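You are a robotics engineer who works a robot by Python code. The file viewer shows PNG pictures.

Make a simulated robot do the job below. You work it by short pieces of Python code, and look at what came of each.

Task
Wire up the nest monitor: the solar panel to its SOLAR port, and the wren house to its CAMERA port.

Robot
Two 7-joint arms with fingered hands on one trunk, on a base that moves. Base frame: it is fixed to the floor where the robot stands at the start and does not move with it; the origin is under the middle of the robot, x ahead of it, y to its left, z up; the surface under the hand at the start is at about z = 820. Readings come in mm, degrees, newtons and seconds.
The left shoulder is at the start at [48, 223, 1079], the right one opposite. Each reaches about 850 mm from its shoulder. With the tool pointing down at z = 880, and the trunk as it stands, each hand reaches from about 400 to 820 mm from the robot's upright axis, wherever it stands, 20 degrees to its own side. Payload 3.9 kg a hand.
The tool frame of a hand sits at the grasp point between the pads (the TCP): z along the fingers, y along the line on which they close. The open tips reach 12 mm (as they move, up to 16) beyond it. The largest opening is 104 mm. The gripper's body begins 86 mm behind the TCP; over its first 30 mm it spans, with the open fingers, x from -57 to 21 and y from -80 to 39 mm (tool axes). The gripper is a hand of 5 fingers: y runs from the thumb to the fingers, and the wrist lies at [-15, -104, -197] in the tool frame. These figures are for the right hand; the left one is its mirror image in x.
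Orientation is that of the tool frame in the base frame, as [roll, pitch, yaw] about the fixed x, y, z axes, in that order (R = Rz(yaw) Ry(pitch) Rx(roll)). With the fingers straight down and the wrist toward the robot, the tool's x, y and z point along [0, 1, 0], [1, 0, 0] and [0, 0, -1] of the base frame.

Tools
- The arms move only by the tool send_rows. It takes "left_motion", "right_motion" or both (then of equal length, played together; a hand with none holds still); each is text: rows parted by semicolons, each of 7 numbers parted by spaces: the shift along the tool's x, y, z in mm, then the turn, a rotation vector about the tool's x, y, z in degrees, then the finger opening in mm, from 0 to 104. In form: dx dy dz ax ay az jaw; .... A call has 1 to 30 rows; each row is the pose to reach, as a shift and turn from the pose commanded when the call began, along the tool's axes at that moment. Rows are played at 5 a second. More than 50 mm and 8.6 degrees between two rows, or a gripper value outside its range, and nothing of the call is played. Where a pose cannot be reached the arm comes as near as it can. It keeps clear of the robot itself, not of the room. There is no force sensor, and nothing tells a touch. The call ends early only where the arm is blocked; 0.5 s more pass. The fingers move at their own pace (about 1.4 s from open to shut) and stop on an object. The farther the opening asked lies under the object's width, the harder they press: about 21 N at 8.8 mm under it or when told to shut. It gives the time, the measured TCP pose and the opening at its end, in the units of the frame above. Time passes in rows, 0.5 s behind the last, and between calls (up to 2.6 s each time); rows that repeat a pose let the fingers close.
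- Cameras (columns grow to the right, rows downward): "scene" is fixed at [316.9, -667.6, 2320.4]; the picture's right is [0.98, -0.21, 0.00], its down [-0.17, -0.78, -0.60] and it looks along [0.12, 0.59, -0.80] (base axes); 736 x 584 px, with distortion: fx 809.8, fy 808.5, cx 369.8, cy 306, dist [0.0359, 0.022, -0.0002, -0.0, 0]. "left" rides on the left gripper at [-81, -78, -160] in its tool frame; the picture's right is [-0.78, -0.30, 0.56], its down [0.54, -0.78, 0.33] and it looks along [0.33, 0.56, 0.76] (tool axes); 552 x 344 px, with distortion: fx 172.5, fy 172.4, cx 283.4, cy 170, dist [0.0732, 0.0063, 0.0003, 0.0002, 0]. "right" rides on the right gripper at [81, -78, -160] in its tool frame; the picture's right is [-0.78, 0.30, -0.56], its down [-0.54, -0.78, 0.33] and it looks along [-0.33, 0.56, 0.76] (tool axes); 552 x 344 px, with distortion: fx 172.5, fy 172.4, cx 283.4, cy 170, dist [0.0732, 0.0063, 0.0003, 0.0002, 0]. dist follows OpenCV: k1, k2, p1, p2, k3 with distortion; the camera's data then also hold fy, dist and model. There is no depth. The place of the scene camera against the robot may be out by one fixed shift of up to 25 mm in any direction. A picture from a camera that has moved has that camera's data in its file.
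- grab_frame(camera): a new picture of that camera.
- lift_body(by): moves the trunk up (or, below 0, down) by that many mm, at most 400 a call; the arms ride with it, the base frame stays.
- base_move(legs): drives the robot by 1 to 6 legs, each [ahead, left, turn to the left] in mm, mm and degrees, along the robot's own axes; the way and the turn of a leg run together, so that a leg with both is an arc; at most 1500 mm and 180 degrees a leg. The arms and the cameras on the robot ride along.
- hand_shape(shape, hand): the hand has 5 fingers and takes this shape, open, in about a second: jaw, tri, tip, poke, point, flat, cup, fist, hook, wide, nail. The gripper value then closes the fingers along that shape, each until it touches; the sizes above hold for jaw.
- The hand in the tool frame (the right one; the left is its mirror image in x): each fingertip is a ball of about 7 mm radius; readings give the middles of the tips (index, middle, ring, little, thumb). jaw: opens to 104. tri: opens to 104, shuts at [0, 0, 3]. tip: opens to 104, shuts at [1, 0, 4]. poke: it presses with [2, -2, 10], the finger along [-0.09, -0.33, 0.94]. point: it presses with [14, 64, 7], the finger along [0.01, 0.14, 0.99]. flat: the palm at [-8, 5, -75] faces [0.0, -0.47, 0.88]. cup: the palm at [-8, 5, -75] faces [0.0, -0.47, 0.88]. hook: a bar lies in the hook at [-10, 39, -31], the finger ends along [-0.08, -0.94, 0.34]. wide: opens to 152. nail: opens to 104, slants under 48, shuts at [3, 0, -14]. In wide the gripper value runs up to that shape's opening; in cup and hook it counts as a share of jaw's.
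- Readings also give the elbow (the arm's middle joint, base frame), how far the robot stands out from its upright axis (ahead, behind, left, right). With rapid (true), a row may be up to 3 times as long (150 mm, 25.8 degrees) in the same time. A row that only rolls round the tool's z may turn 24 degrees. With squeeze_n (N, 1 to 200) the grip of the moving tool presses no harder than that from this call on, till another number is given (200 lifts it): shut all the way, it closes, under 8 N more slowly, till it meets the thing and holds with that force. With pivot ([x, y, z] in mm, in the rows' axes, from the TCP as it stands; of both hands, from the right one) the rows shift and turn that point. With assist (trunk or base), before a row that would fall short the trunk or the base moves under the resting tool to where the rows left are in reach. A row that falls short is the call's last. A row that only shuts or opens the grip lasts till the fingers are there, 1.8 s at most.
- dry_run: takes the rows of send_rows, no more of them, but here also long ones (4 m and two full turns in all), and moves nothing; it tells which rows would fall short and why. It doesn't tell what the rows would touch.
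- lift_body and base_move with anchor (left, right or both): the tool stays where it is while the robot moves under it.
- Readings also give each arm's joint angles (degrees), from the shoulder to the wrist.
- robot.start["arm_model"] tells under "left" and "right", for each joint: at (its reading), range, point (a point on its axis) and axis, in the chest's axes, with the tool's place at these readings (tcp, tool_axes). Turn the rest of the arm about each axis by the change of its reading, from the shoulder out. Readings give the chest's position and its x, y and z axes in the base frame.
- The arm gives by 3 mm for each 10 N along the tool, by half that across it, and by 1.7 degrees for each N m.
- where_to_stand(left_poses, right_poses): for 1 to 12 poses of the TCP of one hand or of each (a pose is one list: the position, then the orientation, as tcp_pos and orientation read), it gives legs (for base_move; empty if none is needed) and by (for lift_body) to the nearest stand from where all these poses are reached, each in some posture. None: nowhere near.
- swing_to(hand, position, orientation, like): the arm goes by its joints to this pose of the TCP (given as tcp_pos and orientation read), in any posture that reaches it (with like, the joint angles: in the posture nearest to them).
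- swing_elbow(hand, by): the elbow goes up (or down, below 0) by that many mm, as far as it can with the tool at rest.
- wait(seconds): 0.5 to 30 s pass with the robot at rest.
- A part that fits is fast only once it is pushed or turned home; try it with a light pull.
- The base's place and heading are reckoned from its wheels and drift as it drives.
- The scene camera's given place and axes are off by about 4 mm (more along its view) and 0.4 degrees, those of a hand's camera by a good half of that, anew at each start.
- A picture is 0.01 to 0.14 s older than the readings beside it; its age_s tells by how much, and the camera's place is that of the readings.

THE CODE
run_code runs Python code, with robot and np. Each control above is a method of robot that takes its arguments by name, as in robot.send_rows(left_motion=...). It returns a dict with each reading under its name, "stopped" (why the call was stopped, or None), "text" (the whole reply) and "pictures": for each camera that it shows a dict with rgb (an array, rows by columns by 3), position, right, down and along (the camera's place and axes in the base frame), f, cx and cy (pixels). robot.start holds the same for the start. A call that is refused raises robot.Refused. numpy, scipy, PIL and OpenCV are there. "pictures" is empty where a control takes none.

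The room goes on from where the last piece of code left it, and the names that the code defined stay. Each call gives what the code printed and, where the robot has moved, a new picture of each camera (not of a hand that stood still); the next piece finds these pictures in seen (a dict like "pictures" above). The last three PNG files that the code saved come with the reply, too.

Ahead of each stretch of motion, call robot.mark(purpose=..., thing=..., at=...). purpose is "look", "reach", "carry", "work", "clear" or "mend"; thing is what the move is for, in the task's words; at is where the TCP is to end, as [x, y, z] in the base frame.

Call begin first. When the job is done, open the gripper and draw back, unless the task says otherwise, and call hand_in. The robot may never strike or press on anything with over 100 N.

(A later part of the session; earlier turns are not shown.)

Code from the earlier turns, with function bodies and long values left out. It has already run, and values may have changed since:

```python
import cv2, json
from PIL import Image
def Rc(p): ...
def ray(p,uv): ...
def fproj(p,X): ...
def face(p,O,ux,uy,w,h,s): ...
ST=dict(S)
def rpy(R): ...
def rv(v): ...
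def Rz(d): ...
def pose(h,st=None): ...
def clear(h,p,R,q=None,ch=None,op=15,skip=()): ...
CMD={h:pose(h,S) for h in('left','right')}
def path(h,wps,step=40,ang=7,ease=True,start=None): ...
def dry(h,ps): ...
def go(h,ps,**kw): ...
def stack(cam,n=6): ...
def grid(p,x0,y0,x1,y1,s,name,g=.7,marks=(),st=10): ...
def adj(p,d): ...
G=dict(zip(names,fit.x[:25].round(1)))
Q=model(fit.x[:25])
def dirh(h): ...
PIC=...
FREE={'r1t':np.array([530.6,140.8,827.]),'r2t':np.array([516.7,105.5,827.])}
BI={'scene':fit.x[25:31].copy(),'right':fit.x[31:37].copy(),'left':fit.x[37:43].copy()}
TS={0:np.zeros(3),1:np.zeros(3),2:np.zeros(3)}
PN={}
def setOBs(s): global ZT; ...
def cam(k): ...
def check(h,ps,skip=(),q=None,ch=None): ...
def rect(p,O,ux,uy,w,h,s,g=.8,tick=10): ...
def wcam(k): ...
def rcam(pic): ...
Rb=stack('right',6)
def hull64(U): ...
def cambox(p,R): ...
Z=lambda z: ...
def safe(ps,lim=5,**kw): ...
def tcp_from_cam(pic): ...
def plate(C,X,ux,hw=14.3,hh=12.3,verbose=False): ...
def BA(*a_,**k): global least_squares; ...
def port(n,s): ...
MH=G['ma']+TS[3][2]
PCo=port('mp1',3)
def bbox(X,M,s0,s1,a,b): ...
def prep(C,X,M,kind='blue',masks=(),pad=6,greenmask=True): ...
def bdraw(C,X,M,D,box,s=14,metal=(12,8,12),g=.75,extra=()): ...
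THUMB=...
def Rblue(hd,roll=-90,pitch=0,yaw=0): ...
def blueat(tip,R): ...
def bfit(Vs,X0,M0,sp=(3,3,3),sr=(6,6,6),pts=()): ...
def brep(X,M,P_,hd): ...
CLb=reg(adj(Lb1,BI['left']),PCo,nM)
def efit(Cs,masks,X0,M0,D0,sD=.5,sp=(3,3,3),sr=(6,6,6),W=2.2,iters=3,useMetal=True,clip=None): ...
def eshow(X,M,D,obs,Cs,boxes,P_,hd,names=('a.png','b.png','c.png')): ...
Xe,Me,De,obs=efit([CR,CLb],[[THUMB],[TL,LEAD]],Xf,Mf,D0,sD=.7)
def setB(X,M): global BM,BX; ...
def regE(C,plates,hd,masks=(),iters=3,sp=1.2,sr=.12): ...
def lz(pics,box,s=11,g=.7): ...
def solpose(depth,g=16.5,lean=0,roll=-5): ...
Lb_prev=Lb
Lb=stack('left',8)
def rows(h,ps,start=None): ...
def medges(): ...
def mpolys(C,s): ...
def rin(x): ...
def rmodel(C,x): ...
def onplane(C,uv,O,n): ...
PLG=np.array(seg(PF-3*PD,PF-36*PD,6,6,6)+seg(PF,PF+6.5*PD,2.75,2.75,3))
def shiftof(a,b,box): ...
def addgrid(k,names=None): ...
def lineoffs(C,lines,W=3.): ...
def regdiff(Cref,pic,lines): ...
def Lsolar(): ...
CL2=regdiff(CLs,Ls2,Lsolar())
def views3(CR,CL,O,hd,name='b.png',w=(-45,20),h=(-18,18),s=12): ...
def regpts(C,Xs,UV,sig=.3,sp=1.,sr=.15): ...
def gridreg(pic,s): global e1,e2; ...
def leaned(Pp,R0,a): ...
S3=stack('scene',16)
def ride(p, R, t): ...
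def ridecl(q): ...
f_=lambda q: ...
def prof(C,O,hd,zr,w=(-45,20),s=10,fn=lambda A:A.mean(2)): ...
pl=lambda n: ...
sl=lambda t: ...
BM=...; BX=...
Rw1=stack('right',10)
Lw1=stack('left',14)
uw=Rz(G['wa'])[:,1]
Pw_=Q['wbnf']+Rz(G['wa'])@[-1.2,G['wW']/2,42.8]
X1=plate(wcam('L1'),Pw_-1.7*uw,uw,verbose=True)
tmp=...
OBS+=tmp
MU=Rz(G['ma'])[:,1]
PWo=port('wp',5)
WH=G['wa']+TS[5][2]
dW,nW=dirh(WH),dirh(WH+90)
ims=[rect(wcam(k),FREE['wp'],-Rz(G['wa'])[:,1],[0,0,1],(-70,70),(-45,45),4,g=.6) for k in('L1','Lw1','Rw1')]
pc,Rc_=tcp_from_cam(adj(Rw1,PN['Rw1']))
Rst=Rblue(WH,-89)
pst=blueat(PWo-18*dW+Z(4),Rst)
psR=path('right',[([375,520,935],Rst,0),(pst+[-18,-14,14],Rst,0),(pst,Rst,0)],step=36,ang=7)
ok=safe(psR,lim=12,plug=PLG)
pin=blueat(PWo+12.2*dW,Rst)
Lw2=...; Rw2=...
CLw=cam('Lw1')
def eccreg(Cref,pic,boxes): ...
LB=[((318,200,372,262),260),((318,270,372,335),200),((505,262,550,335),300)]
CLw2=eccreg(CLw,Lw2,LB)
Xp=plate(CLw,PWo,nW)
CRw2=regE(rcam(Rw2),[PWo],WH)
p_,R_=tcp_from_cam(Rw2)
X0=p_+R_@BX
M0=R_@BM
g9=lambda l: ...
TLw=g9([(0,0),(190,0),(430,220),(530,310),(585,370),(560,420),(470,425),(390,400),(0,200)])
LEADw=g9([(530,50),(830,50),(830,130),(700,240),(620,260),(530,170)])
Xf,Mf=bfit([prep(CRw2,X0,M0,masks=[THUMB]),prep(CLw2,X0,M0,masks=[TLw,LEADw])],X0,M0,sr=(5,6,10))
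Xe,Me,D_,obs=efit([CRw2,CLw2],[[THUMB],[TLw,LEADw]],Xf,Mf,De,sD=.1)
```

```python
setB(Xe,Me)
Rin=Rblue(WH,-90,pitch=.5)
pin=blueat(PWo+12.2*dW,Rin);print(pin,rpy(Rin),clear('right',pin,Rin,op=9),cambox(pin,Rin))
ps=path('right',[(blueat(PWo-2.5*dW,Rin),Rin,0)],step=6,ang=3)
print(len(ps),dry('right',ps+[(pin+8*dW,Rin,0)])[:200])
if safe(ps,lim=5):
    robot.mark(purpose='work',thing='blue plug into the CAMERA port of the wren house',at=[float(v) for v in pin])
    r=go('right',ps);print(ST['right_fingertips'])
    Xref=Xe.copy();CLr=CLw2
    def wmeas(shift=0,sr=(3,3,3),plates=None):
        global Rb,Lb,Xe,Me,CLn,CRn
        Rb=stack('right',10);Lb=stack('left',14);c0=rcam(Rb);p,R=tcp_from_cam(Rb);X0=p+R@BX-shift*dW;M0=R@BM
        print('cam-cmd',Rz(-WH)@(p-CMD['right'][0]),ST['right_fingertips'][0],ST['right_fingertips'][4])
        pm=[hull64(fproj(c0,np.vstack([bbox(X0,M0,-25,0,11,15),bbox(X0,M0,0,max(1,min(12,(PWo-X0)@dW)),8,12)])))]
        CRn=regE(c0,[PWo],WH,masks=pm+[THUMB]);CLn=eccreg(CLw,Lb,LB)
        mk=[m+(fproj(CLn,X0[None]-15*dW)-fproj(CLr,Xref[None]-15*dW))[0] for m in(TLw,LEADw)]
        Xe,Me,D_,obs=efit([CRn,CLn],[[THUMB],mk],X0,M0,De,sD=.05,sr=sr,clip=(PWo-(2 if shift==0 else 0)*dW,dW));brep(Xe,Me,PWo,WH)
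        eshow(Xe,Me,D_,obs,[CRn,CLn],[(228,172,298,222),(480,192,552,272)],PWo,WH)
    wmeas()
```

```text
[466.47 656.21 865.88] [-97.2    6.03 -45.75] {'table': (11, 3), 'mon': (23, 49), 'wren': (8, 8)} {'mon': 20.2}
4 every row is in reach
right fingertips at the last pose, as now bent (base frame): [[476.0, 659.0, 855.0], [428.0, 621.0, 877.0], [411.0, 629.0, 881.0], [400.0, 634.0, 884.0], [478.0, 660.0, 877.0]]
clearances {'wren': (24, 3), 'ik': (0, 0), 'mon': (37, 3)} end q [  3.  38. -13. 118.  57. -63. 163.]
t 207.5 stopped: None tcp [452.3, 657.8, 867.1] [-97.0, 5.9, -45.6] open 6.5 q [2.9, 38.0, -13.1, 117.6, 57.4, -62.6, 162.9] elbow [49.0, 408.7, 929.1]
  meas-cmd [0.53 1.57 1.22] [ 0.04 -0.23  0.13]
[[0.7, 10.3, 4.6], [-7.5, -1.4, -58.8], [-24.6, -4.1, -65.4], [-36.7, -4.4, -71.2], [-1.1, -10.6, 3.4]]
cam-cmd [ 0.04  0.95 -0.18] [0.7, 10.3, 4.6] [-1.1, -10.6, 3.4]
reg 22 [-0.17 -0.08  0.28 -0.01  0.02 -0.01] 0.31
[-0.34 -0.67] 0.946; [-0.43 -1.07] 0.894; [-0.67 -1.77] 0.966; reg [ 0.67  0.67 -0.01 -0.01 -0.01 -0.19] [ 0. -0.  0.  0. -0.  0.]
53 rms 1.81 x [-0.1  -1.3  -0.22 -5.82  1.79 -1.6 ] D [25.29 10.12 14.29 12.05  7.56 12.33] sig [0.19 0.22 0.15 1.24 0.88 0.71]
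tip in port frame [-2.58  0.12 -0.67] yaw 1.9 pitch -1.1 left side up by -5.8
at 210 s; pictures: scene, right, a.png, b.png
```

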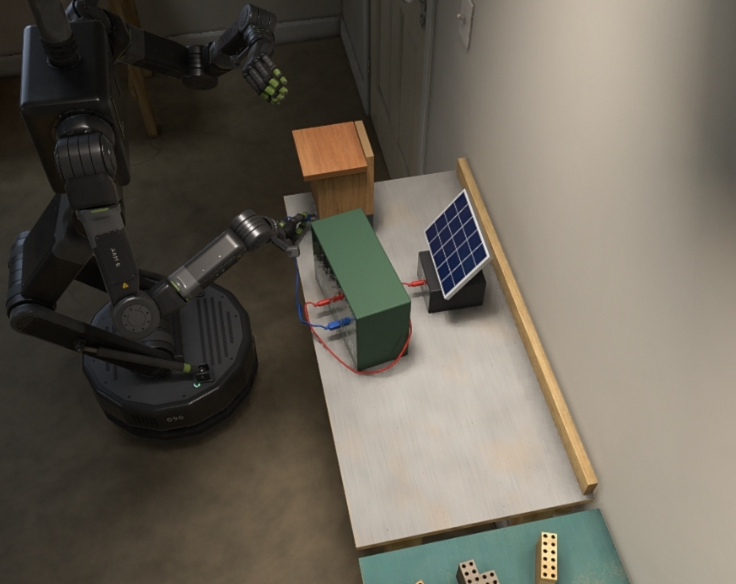

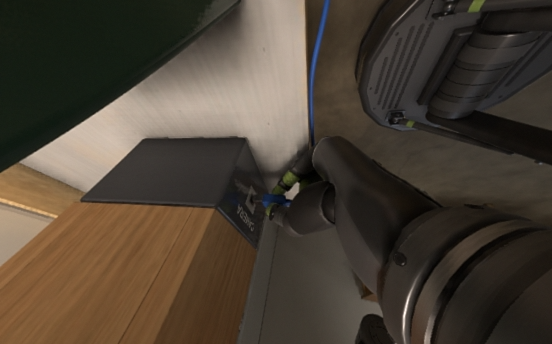

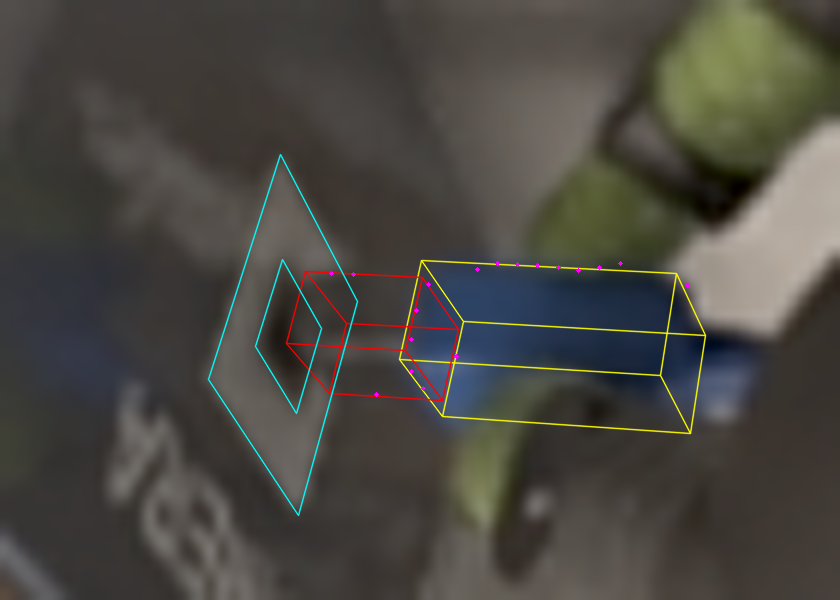

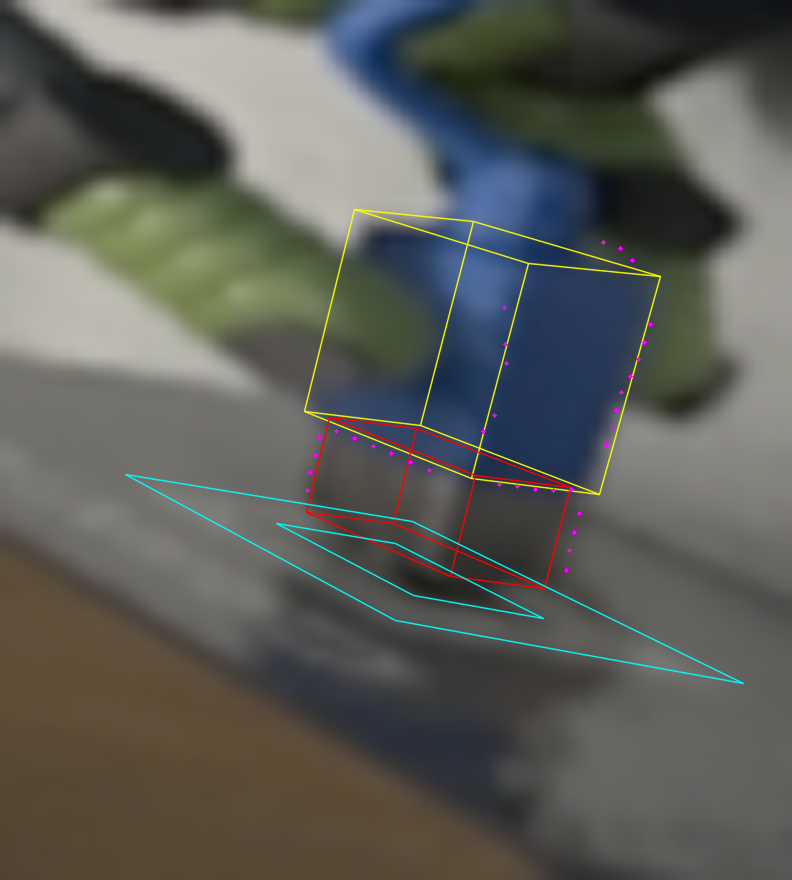

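```python
c0=rcam(Rb)
# in-hand pose from the previous two-view fit, expressed in the right camera, carried to the present registered camera
def incam(C,X,M): return Rc(C)@(X-C['position']),Rc(C)@M
def fromcam(C,x,m): return C['position']+Rc(C).T@x,Rc(C).T@m
Xprev=Xref;Mprev=Rw2 and None
p_,R_=tcp_from_cam(Rw2)
Xe0,Me0,D_,obs0=efit([CRw2,CLw2],[[THUMB],[TLw,LEADw]],Xf,Mf,De,sD=.1)
X1,M1=fromcam(CRn,*incam(CRw2,Xe0,Me0));brep(X1,M1,PWo,WH)
print(shiftof(Rw2,Rb,(262,190,290,206)))
mk=[m+(fproj(CLn,X1[None]-15*dW)-fproj(CLr,Xref[None]-15*dW))[0] for m in(TLw,LEADw)]
Xe,Me,D_,obs=efit([CRn,CLn],[[THUMB],mk],X1,M1,De,sD=.05,sr=(.5,1,1),clip=(PWo-2*dW,dW));brep(Xe,Me,PWo,WH)
CLq=dict(CLn);CRq=dict(CRn)
for c_,g_ in((CLq,1.5),(CRq,1.8)): c_['rgb']=np.clip(c_['rgb']*g_,0,255).astype(np.uint8)
eshow(Xe,Me,D_,[],[CRq,CLq],[(228,172,298,222),(480,192,552,272)],PWo,WH)
Image.fromarray(grid(CLq,480,192,552,272,11,None,g=.68)).save('c.png')
```

```text
78 rms 1.4 x [ 0.36 -0.28 -0.52 -9.05  1.62 -0.09] D [25.34 10.19 14.3  11.96  7.53 12.32] sig [0.12 0.15 0.12 1.23 0.79 0.6 ]
tip in port frame [-3.3  -0.61  0.81] yaw 0.1 pitch 0.8 left side up by -0.0
(array([-0.09,  0.02], dtype=float32), 0.6920498168031972)
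53 rms 1.67 x [ 0.53  0.32 -0.59 -0.03  0.05 -0.68] D [25.29 10.13 14.29 12.05  7.54 12.3 ] sig [0.17 0.16 0.13 0.48 0.63 0.59]
tip in port frame [-2.77 -0.28  0.07] yaw 0.2 pitch 0.1 left side up by -0.1
at 210 s; pictures: a.png, b.png, c.png
```

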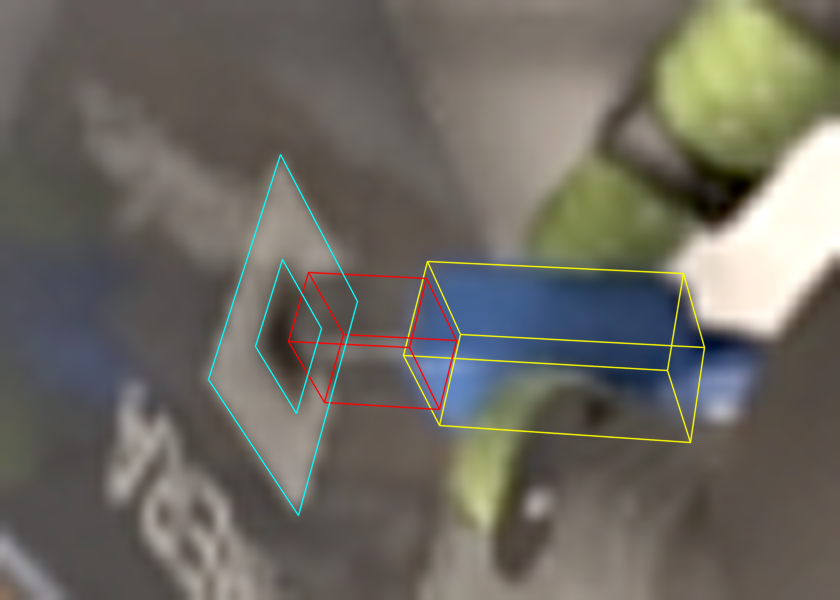

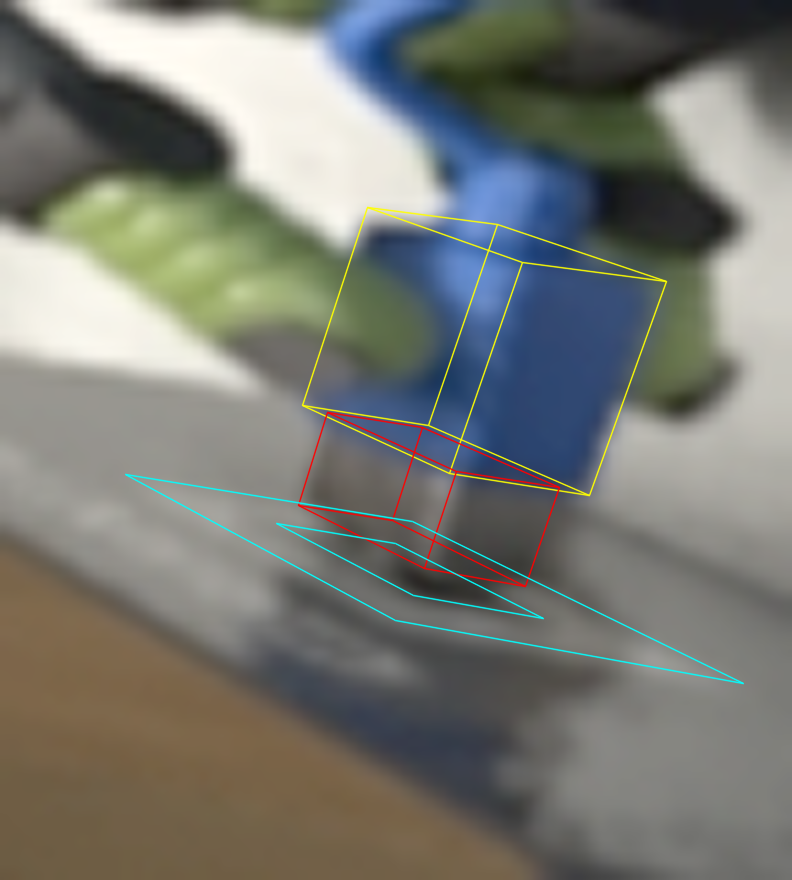

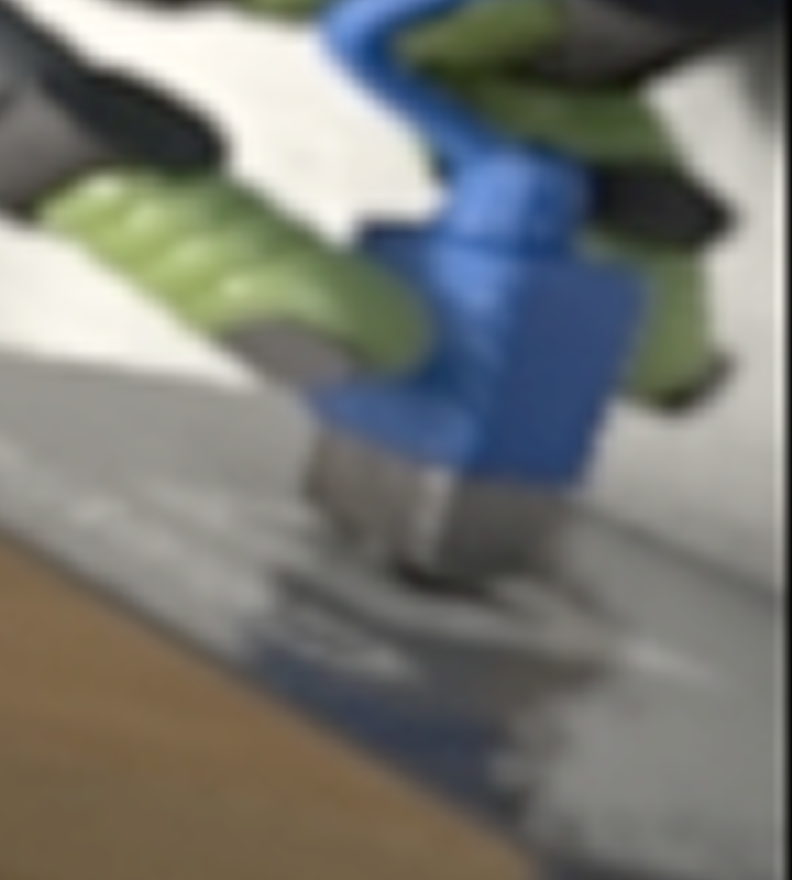

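```python
setB(Xe,Me);p0,R0=CMD['right'];off=.25*nW
ps=[(p0+off+s*dW+max(0,s-4.5)*(.15*nW+Z(.22)),R0,0) for s in(2,4.3,6.7,9.2)]
if safe(ps,lim=5):
    r=go('right',ps)
    wmeas(shift=2,sr=(1,3,3))
```

```text
clearances {'mon': (28, 3), 'wren': (15, 3), 'ik': (0, 0)} end q [  5.  37. -14. 116.  57. -63. 163.]
t 214.5 stopped: None tcp [458.4, 658.3, 867.8] [-97.1, 6.0, -45.5] open 5.4 q [4.5, 37.5, -13.6, 116.4, 57.7, -63.4, 162.7] elbow [61.5, 407.8, 929.5]
  meas-cmd [-2.57  1.13  0.89] [ 0.05 -0.09  0.24]
cam-cmd [-3.89  0.67  0.71] [0.7, 10.3, 4.6] [-1.2, -9.4, 3.1]
reg 21 [-1.47 -0.71  0.37 -0.02  0.05 -0.02] 0.45
[-0.13 -0.23] 0.969; [-0.19 -0.44] 0.915; [ 0.43 -2.17] 0.772; reg [ 1.57  0.17 -0.13 -0.09  0.11 -0.59] [-0.1 -0.2  0.1  0.  -0.   0.1]
50 rms 2.04 x [ 3.69 -1.28 -1.16  0.19 -1.68 -1.13] D [25.29 10.13 14.3  12.05  7.54 12.31] sig [0.21 0.19 0.15 0.81 0.95 0.78]
tip in port frame [ 4.18 -0.07  0.41] yaw -1.1 pitch -1.1 left side up by 0.2
at 215 s; pictures: scene, right, a.png, b.png
```

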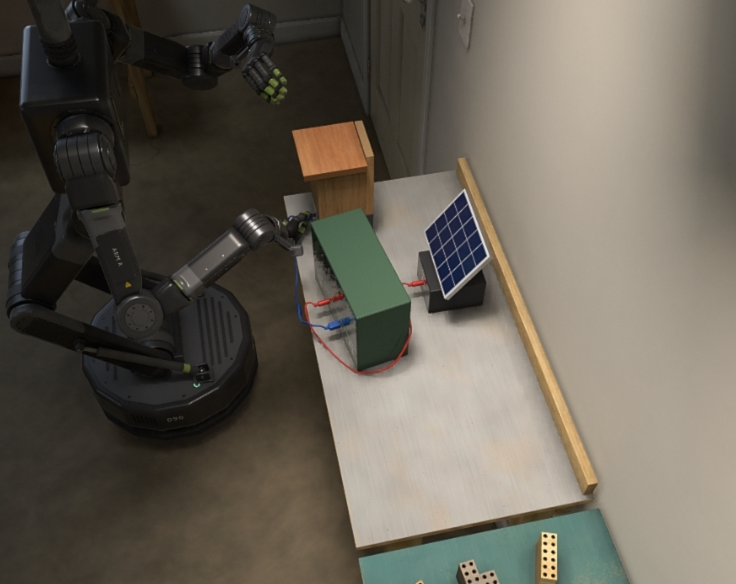

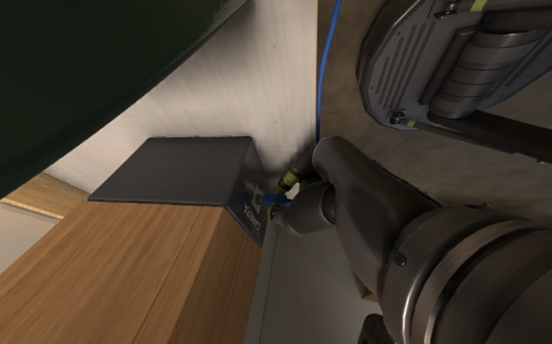

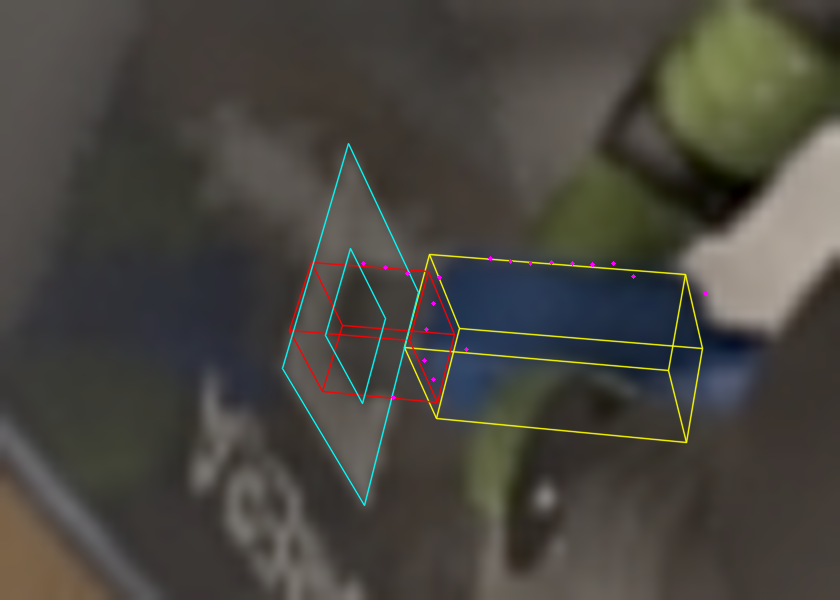

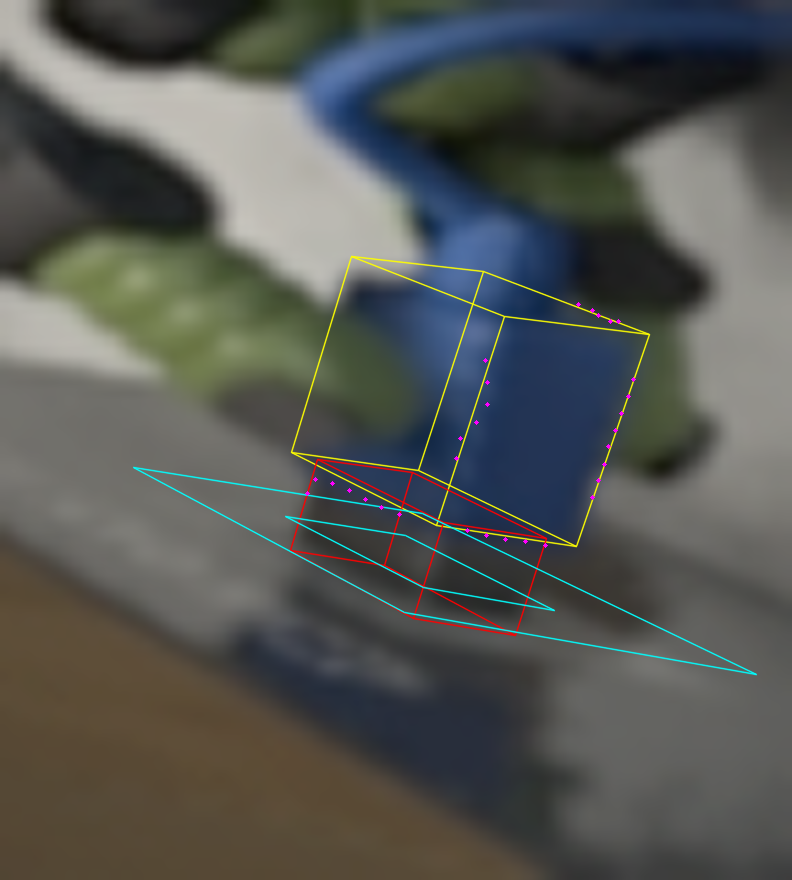

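```python
LB=[((318,200,372,262),260),((318,270,372,335),200),((505,295,550,340),300)]
p0,R0=CMD['right']
ps=[(p0+s*dW+s*(.03*nW),R0,0) for s in(2.6,5.3,8)]
if safe(ps,lim=3):
    r=go('right',ps)
    wmeas(shift=.8,sr=(1,3,3))
```

```text
clearances {'mon': (20, 2), 'wren': (7, 2), 'ik': (0, 0)} end q [  6.  37. -14. 114.  58. -64. 163.]
t 215.6 stopped: None tcp [463.7, 658.0, 867.6] [-97.3, 6.3, -45.4] open 5.3 q [5.7, 37.2, -14.0, 115.1, 58.1, -63.7, 162.3] elbow [63.5, 412.5, 929.4]
  meas-cmd [-5.27  0.6   0.69] [0.12 0.26 0.36]
cam-cmd [-6.47  0.52 -0.65] [0.7, 10.3, 4.6] [-3.4, -8.0, 1.3]
reg 18 [-1.32 -0.27 -0.2  -0.01  0.04 -0.  ] 0.41
[0.19 0.64] 0.988; [0.22 0.7 ] 0.982; Traceback (most recent call last):
  File "code193", line 6, in <module>
    wmeas(shift=.8,sr=(1,3,3))
    ~~~~~^^^^^^^^^^^^^^^^^^^^^
  File "code190", line 15, in wmeas
    CRn=regE(c0,[PWo],WH,masks=pm+[THUMB]);CLn=eccreg(CLw,Lb,LB)
                                               ~~~~~~^^^^^^^^^^^
  File "code189", line 5, in eccreg
    s,cc=shiftof(Cref,pic,bx_);u=np.array([(bx_[0]+bx_[2])/2,(bx_[1]+bx_[3])/2]);o,d=ray(Cref,u);Xp=o+d*X;P3.append(Xp);UV.append(fproj(Cref,Xp[None])[0]+s);print(s.round(2),round(cc,3),end='; ')
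         ~~~~~~~^^^^^^^^^^^^^^
  File "code161", line 3, in shiftof
    W=np.eye(2,3,dtype=np.float32);cc,W=cv2.findTransformECC(g(a),g(b),W,cv2.MOTION_TRANSLATION,(3,100,1e-6),None,1);return W[:,2],cc
                                        ~~~~~~~~~~~~~~~~~~~~^^^^^^^^^^^^^^^^^^^^^^^^^^^^^^^^^^^^^^^^^^^^^^^^^^^^^^^^
cv2.error: OpenCV(4.12.0) /io/opencv/modules/video/src/ecc.cpp:574: error: (-7:Iterations do not converge) NaN encountered. in function 'findTransformECC'
at 216 s; pictures: scene, right
```

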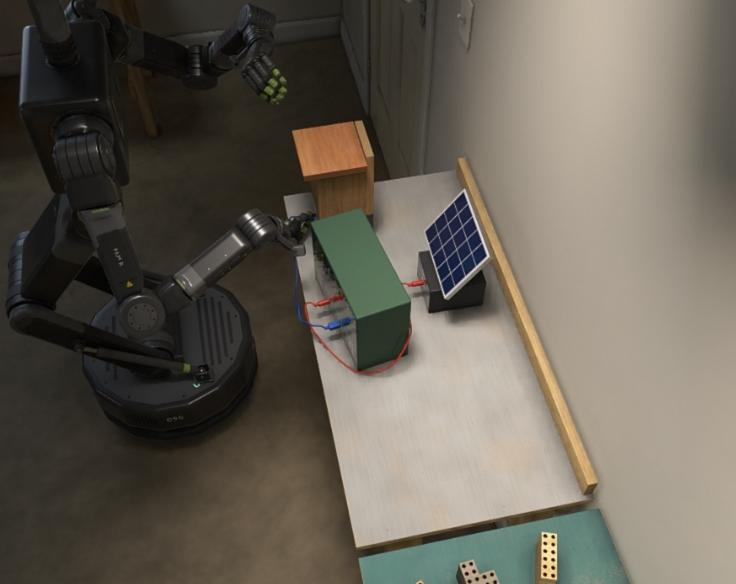

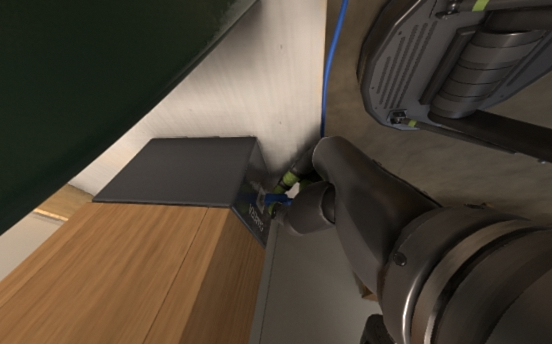

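```python
LB=LB[:2]
wmeas(shift=.8,sr=(1,3,3))
```

```text
cam-cmd [-6.47  0.52 -0.65] [0.7, 10.3, 4.6] [-3.4, -8.0, 1.3]
reg 18 [-1.32 -0.24 -0.19 -0.01  0.04  0.  ] 0.4
[0.19 0.63] 0.988; [0.22 0.7 ] 0.982; reg [-0.22 -0.53 -0.42 -0.07  0.03  0.03] [-0. -0.  0.  0.]
47 rms 1.49 x [-1.02 -0.95 -0.03  0.22  1.3   2.01] D [25.28 10.16 14.3  12.05  7.54 12.31] sig [0.13 0.26 0.22 0.85 1.06 0.97]
tip in port frame [6.09 0.95 0.78] yaw 1.8 pitch 1.9 left side up by 0.2
at 216 s; pictures: a.png, b.png
```

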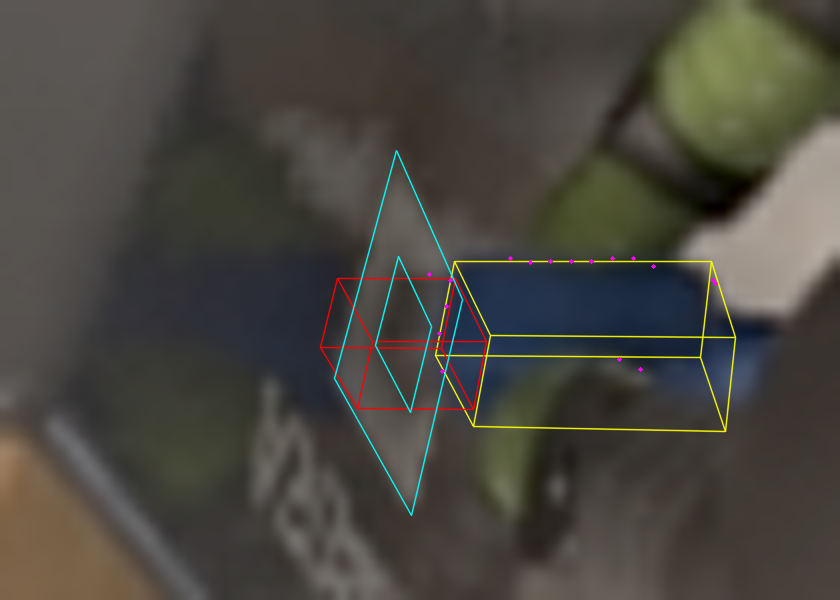

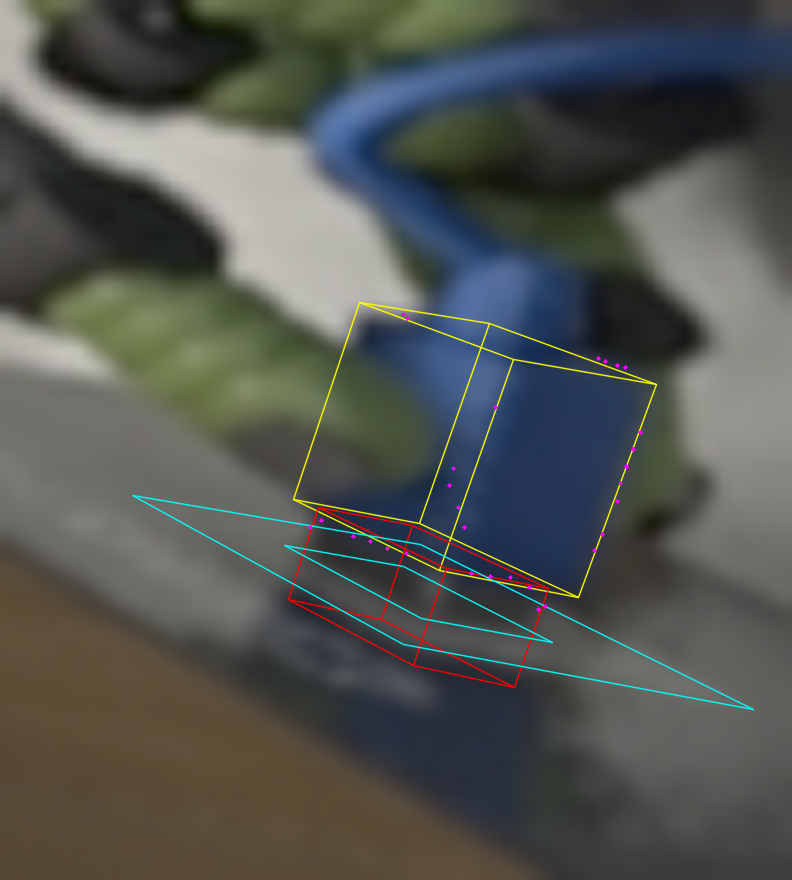

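```python
setB(Xe+ (CMD['right'][0]-tcp_from_cam(Rb)[0]),Me)
p0,R0=CMD['right']
ps=[(p0+s*dW,R0,0) for s in(2.4,4.8,7)]
print(dry('right',ps)[:25])
r=go('right',ps)
wmeas(shift=.01,sr=(1,3,3))
```

```text
every row is in reach
rig
t 216.5 stopped: None tcp [469.6, 658.9, 866.3] [-97.3, 6.3, -45.4] open 5.3 q [6.9, 36.8, -14.3, 113.9, 58.4, -63.9, 161.8] elbow [70.5, 415.4, 931.0]
  meas-cmd [-6.37  1.51 -0.61] [0.12 0.26 0.36]
cam-cmd [-7.58  0.49 -0.6 ] [0.7, 10.3, 4.6] [-3.2, -7.8, 1.7]
reg 8 [-0.91 -0.07  0.19 -0.    0.03  0.01] 0.4
[0.3  0.89] 0.976; [0.33 0.96] 0.96; reg [-0.33 -0.75 -0.65 -0.1   0.06  0.05] [-0.  -0.1  0.   0. ]
36 rms 1.35 x [-1.03  0.2   0.36  0.55 -1.35  1.82] D [25.27 10.16 14.3  12.05  7.54 12.31] sig [0.19 0.3  0.27 0.99 1.17 1.08]
tip in port frame [10.86  1.02  1.44] yaw 0.8 pitch 3.5 left side up by 1.0
at 217 s; pictures: scene, right, a.png, b.png
```

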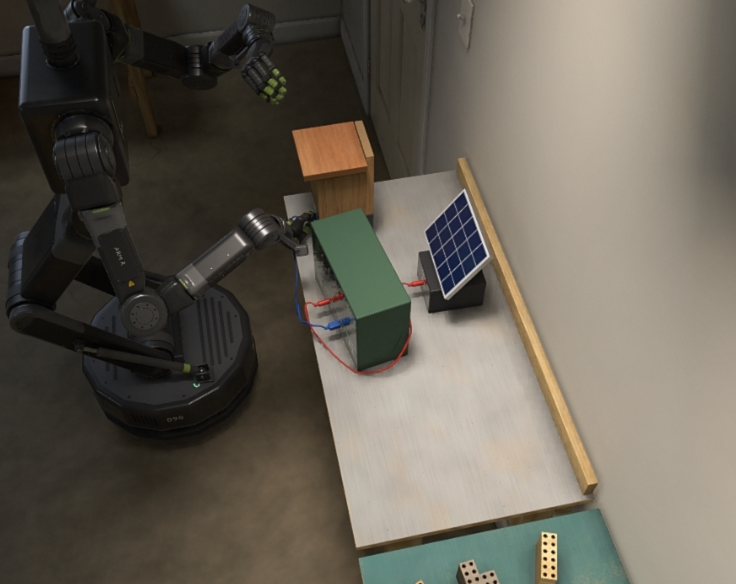

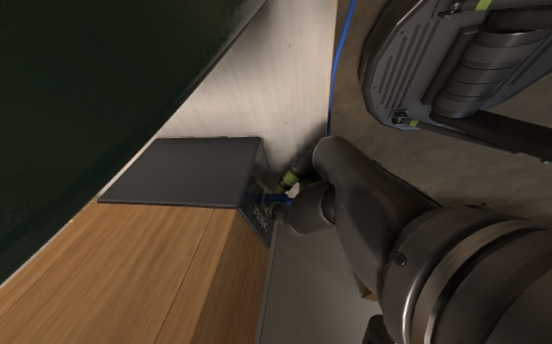

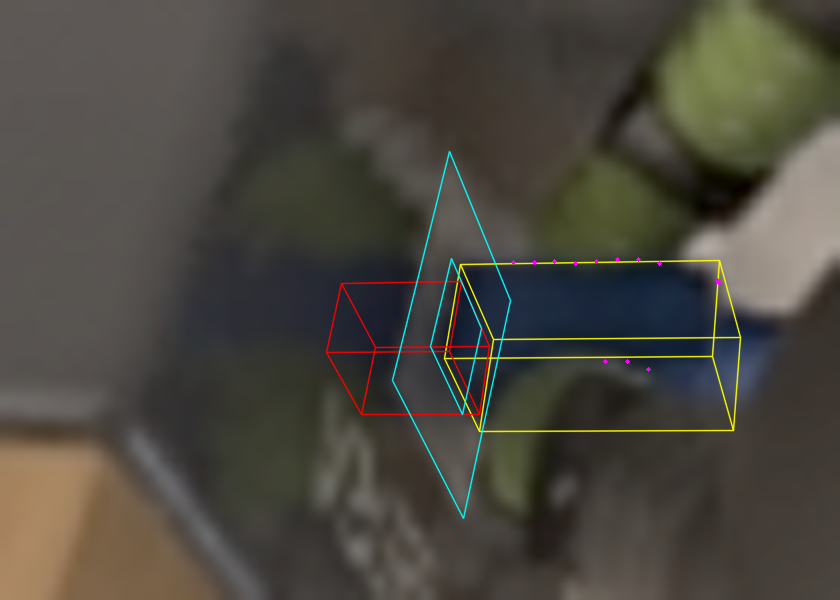

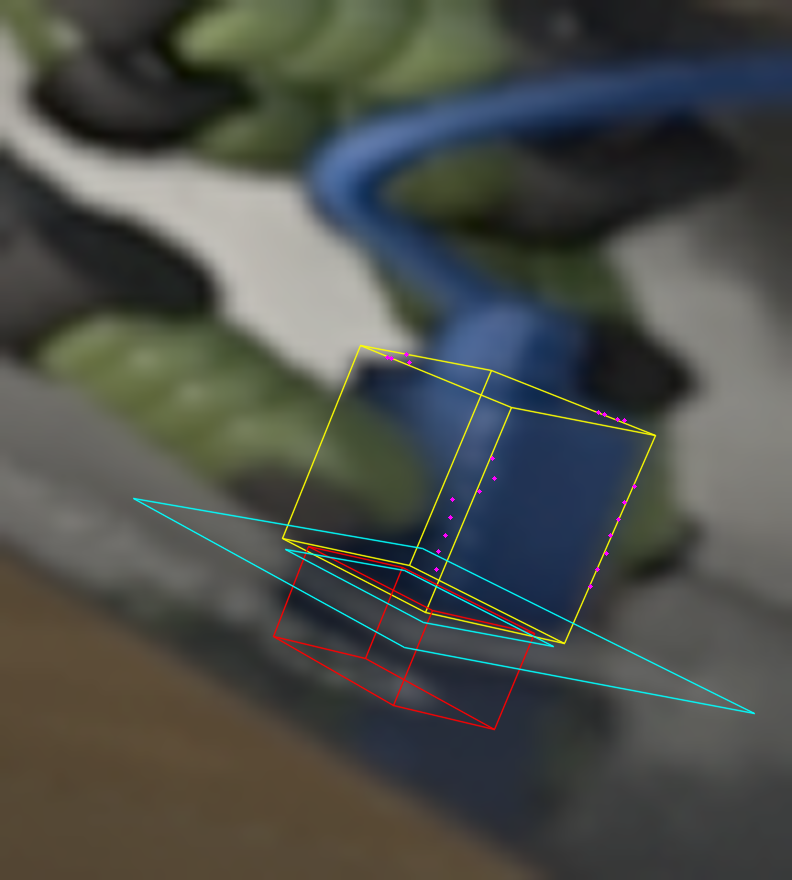

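```python
setB(Xe+ (CMD['right'][0]-tcp_from_cam(Rb)[0]),Me)
p0,R0=CMD['right'];Lprev=CLn
ps=[(p0+s*dW+Z(z),R0,0) for s,z in((2,.7),(4,1.1))]
print(dry('right',ps)[:25])
r=go('right',ps)
def wside(pics,name='a.png'):
    ims=[]
    for c_ in pics:
        c2=dict(c_);c2['rgb']=np.clip(c_['rgb']*1.7,0,255).astype(np.uint8)
        Ms=Rz(WH)@rv([90,0,0]);ims.append(bdraw(c2,PWo,Ms,De,(498,212,548,262),s=11,metal=(.01,8,12),g=.7))
    Image.fromarray(np.hstack(ims)).save(name)
Lb=stack('left',20);CLn=eccreg(CLw,Lb,LB);wside([Lprev,CLn])
q_=robot.grab_frame(camera='right')['pictures']['right'];print(Rz(-WH)@(tcp_from_cam(q_)[0]-CMD['right'][0]),ST['right_fingertips'])
```

```text
every row is in reach
rig
t 217.4 stopped: None tcp [472.1, 658.8, 868.0] [-97.5, 6.4, -45.5] open 5.3 q [7.7, 36.5, -14.6, 113.3, 58.4, -64.4, 161.9] elbow [72.9, 417.2, 933.1]
  meas-cmd [-7.87  1.42 -0.01] [0.05 0.47 0.28]
[0.23 2.74] 0.983; [0.29 3.05] 0.97; reg [-0.61 -2.71 -2.16 -0.29  0.07  0.07] [-0.  -0.1  0.   0. ]
[-8.14  0.07 -0.66] [[1.1, 12.1, 4.1], [-7.5, -1.4, -58.8], [-24.6, -4.1, -65.4], [-36.7, -4.4, -71.2], [-3.5, -7.6, 1.6]]
at 217 s; pictures: scene, right, a.png
```

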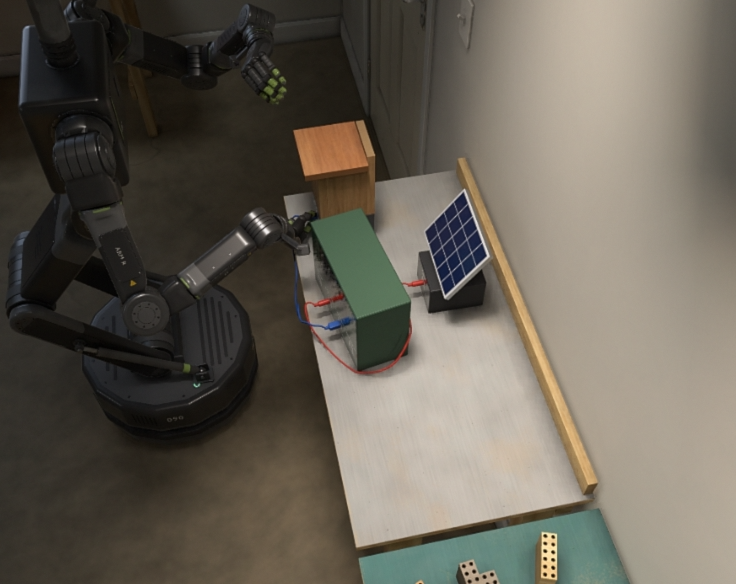

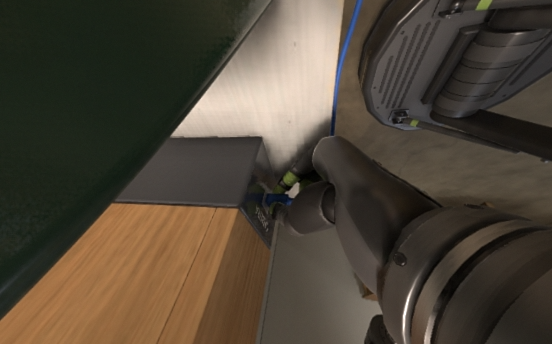

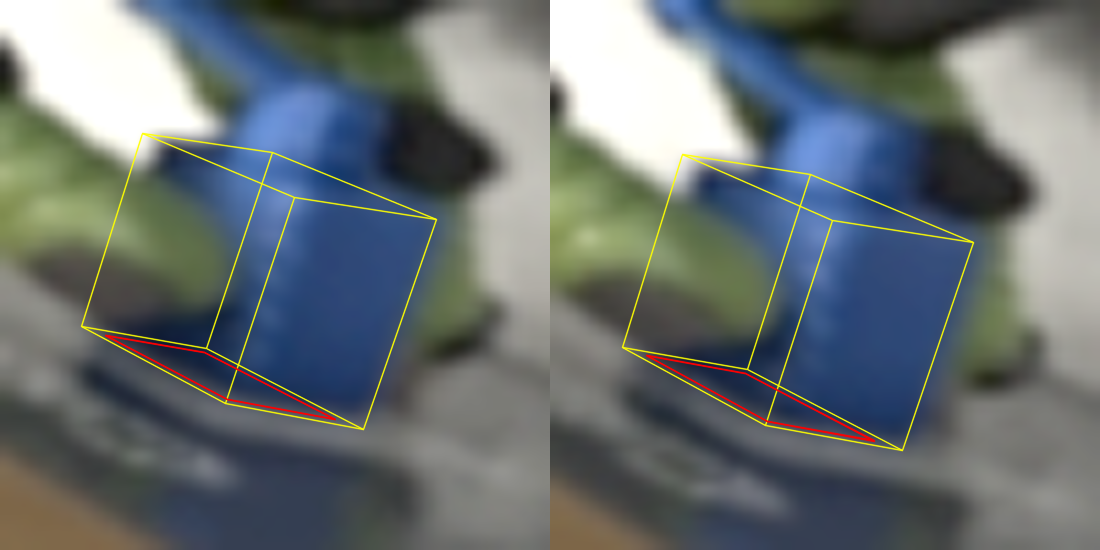

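```python
S4=stack('scene',16)
for nm,bx_ in(('wren roof',(288,118,380,178)),('wren low',(335,180,380,215)),('monitor',(385,280,415,320)),('panel',(440,185,495,290))):
    print(nm,shiftof(S3,S4,bx_))
a=cv2.resize(S3['rgb'][110:235,280:390],None,fx=5,fy=5,interpolation=cv2.INTER_CUBIC);b=cv2.resize(S4['rgb'][110:235,280:390],None,fx=5,fy=5,interpolation=cv2.INTER_CUBIC)
Image.fromarray(np.hstack([b,np.clip(128+(b.astype(int)-a)*2,0,255).astype(np.uint8)])).save('a.png')
Rb=stack('right',16);c_=rcam(Rb);c2=dict(c_);c2['rgb']=np.clip(c_['rgb']*1.8,0,255).astype(np.uint8)
Image.fromarray(grid(c2,235,172,300,222,14,None,g=.7)).save('b.png')
```

```text
wren roof (array([ 1.17, -0.29], dtype=float32), 0.9528711030342463)
wren low (array([1.08, 0.04], dtype=float32), 0.8000979660330422)
monitor (array([2.13, 1.04], dtype=float32), 0.3020717749910915)
panel (array([0.01, 0.01], dtype=float32), 0.9726709981354358)
at 217 s; pictures: a.png, b.png
```

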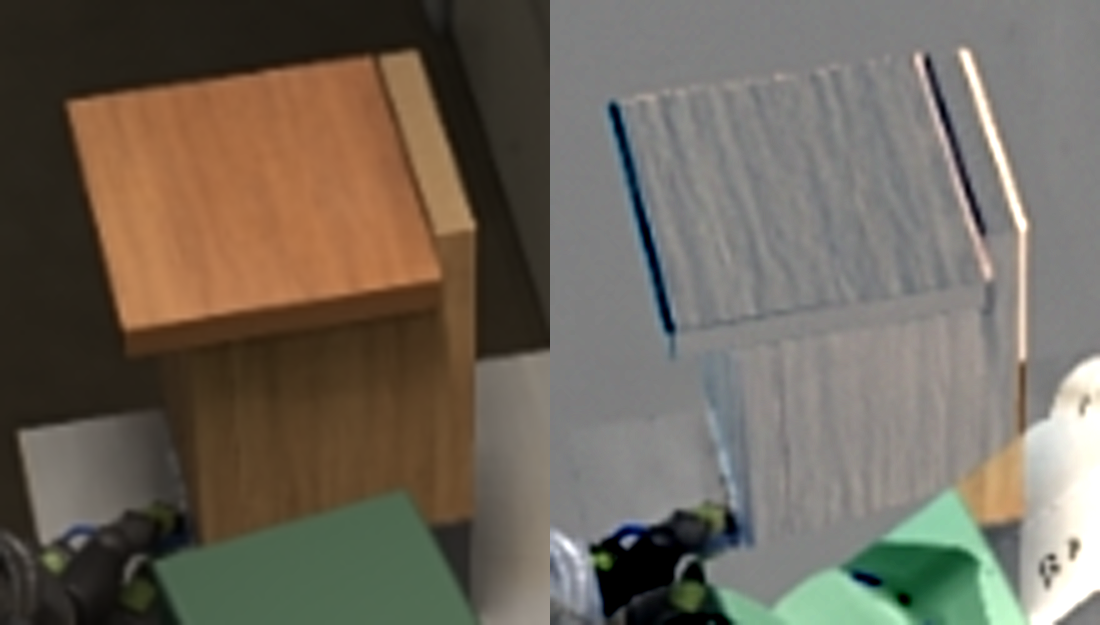

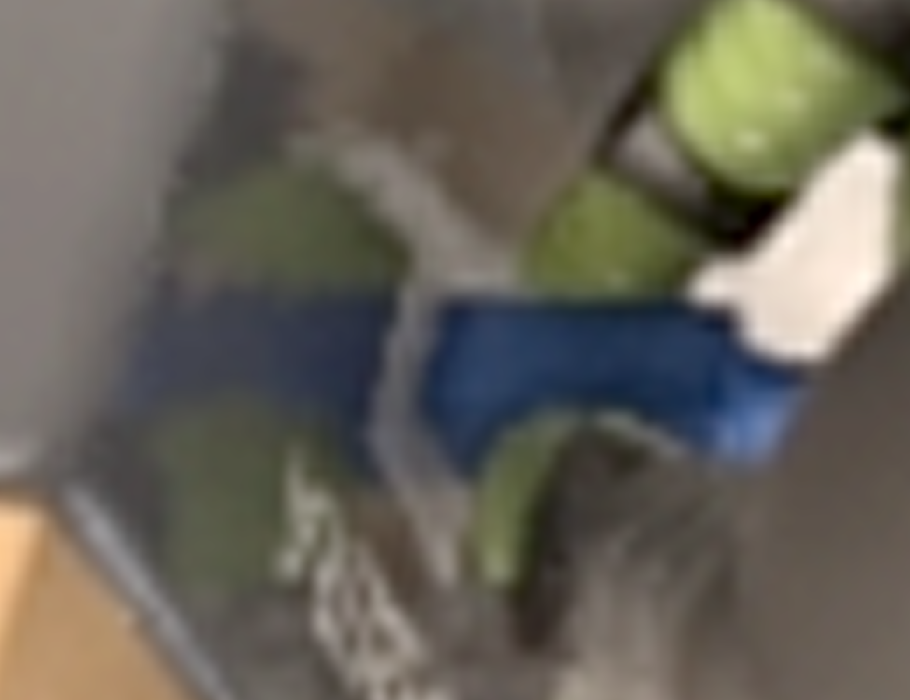

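```python
Rb=stack('right',30);Lb=stack('left',40)
def bright(C,g): c=dict(C);c['rgb']=np.clip(C['rgb'].astype(float)*g,0,255).astype(np.uint8);return c
PW2=PWo+2.5*dW;Ms=Rz(WH)@rv([90,0,0])
CLx=eccreg(CLw,Lb,LB);CRx=rcam(Rb)
def gapprof(C,P_,hd,side,name):
    # profile along the port axis through the middle of the plug's face that looks at the camera
    d,n=dirh(hd),dirh(hd+90);O=P_+side*7.1*n
    A=face(C,O,d,[0,0,1],(-30,12),(-3.5,1.5) if side>0 else (-3.5,2),8).astype(float);t=np.arange(A.shape[1])/8-30
    L=(A/255)**2.2;y=L.mean(0);c=C['position']-O;k=-(c@d)/abs(c@n)
    print(name,'graze',round(np.degrees(np.arctan(k)),1),'plate edge expected at',round(7.1*k,2))
    return t,y,7.1*k
def plot(series,w=(-30,12),H=260):
    A=np.full((H,int((w[1]-w[0])*24),3),255,np.uint8);t,y,e=series
    for x in range(w[0],w[1],2): cv2.line(A,((x-w[0])*24,0),((x-w[0])*24,H),(225,225,225) if x else(0,0,0),1);cv2.putText(A,str(x),((x-w[0])*24+2,12),0,.38,(0,0,0))
    cv2.line(A,(int((e-w[0])*24),0),(int((e-w[0])*24),H),(255,150,0),1);m=y[(t>-20)].max()
    for k,col in enumerate(((255,0,0),(0,160,0),(0,0,255))): cv2.polylines(A,[np.c_[(t-w[0])*24,H-5-y[:,k]/m*(H-25)].astype(np.int32)],False,col,1,cv2.LINE_AA)
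    return A
LA=dict(CL2) if False else dict(CLb);LA['rgb']=Lb_prev['rgb']
ims=[plot(gapprof(CLx,PWo,WH,1,'wren left')),plot(gapprof(CRx,PW2,WH,-1,'wren right')),plot(gapprof(LA,PCo,MH,1,'monitor left (home)'))]
Image.fromarray(np.vstack(ims)).save('a.png')
```

```text
[0.23 2.74] 0.983; [0.28 3.04] 0.97; reg [-0.61 -2.71 -2.17 -0.29  0.07  0.07] [-0.  -0.1  0.   0. ]
wren left graze 24.3 plate edge expected at 3.21
wren right graze 19.8 plate edge expected at 2.56
monitor left (home) graze 22.2 plate edge expected at 2.9
at 217 s; pictures: a.png
```

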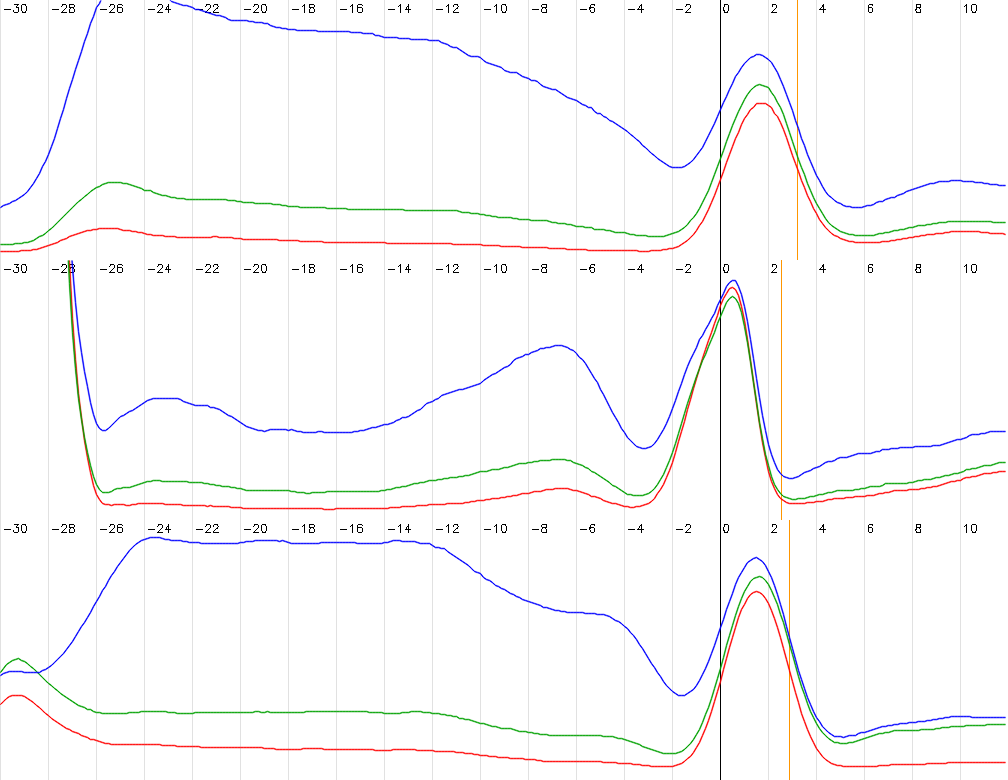

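```python
p0,R0=CMD['right'];Lprev=CLx
v=-13.5*dW-.5*nW+Z(-1.2)
robot.mark(purpose='work',thing='blue plug in the wren house, light pull check',at=[float(a) for a in p0+v])
ps=[(p0+v*s,R0,0) for s in(.38,.7,.9,1)]
r=go('right',ps)
Lb=stack('left',30);CLn=eccreg(CLw,Lb,LB);wside([Lprev,CLn])
q_=robot.grab_frame(camera='right')['pictures']['right'];print(Rz(-WH)@(tcp_from_cam(q_)[0]-CMD['right'][0]),ST['right_fingertips'])
Image.fromarray(np.vstack([plot(gapprof(c_,PWo,WH,1,'wren left')) for c_ in(Lprev,CLn)])).save('b.png')
```

```text
t 218.7 stopped: None tcp [468.8, 658.2, 866.5] [-97.1, 6.0, -45.8] open 3.9 q [6.0, 36.8, -14.0, 114.9, 57.5, -63.6, 162.5] elbow [63.8, 412.2, 925.8]
  meas-cmd [ 2.33  1.3  -0.31] [ 0.05 -0.09 -0.06]
[-0.89 -0.05] 0.998; [-1.06 -0.49] 0.924; reg [ 0.31 -0.09 -0.63 -0.02 -0.13  0.  ] [ 0. -0. -0.  0.]
[ 2.07  0.44 -0.7 ] [[0.9, 11.1, 4.8], [-7.5, -1.4, -58.8], [-24.6, -4.1, -65.4], [-36.7, -4.4, -71.2], [-1.2, -9.2, 2.8]]
wren left graze 24.3 plate edge expected at 3.21
wren left graze 23.9 plate edge expected at 3.15
at 219 s; pictures: scene, right, left, a.png, b.png
```

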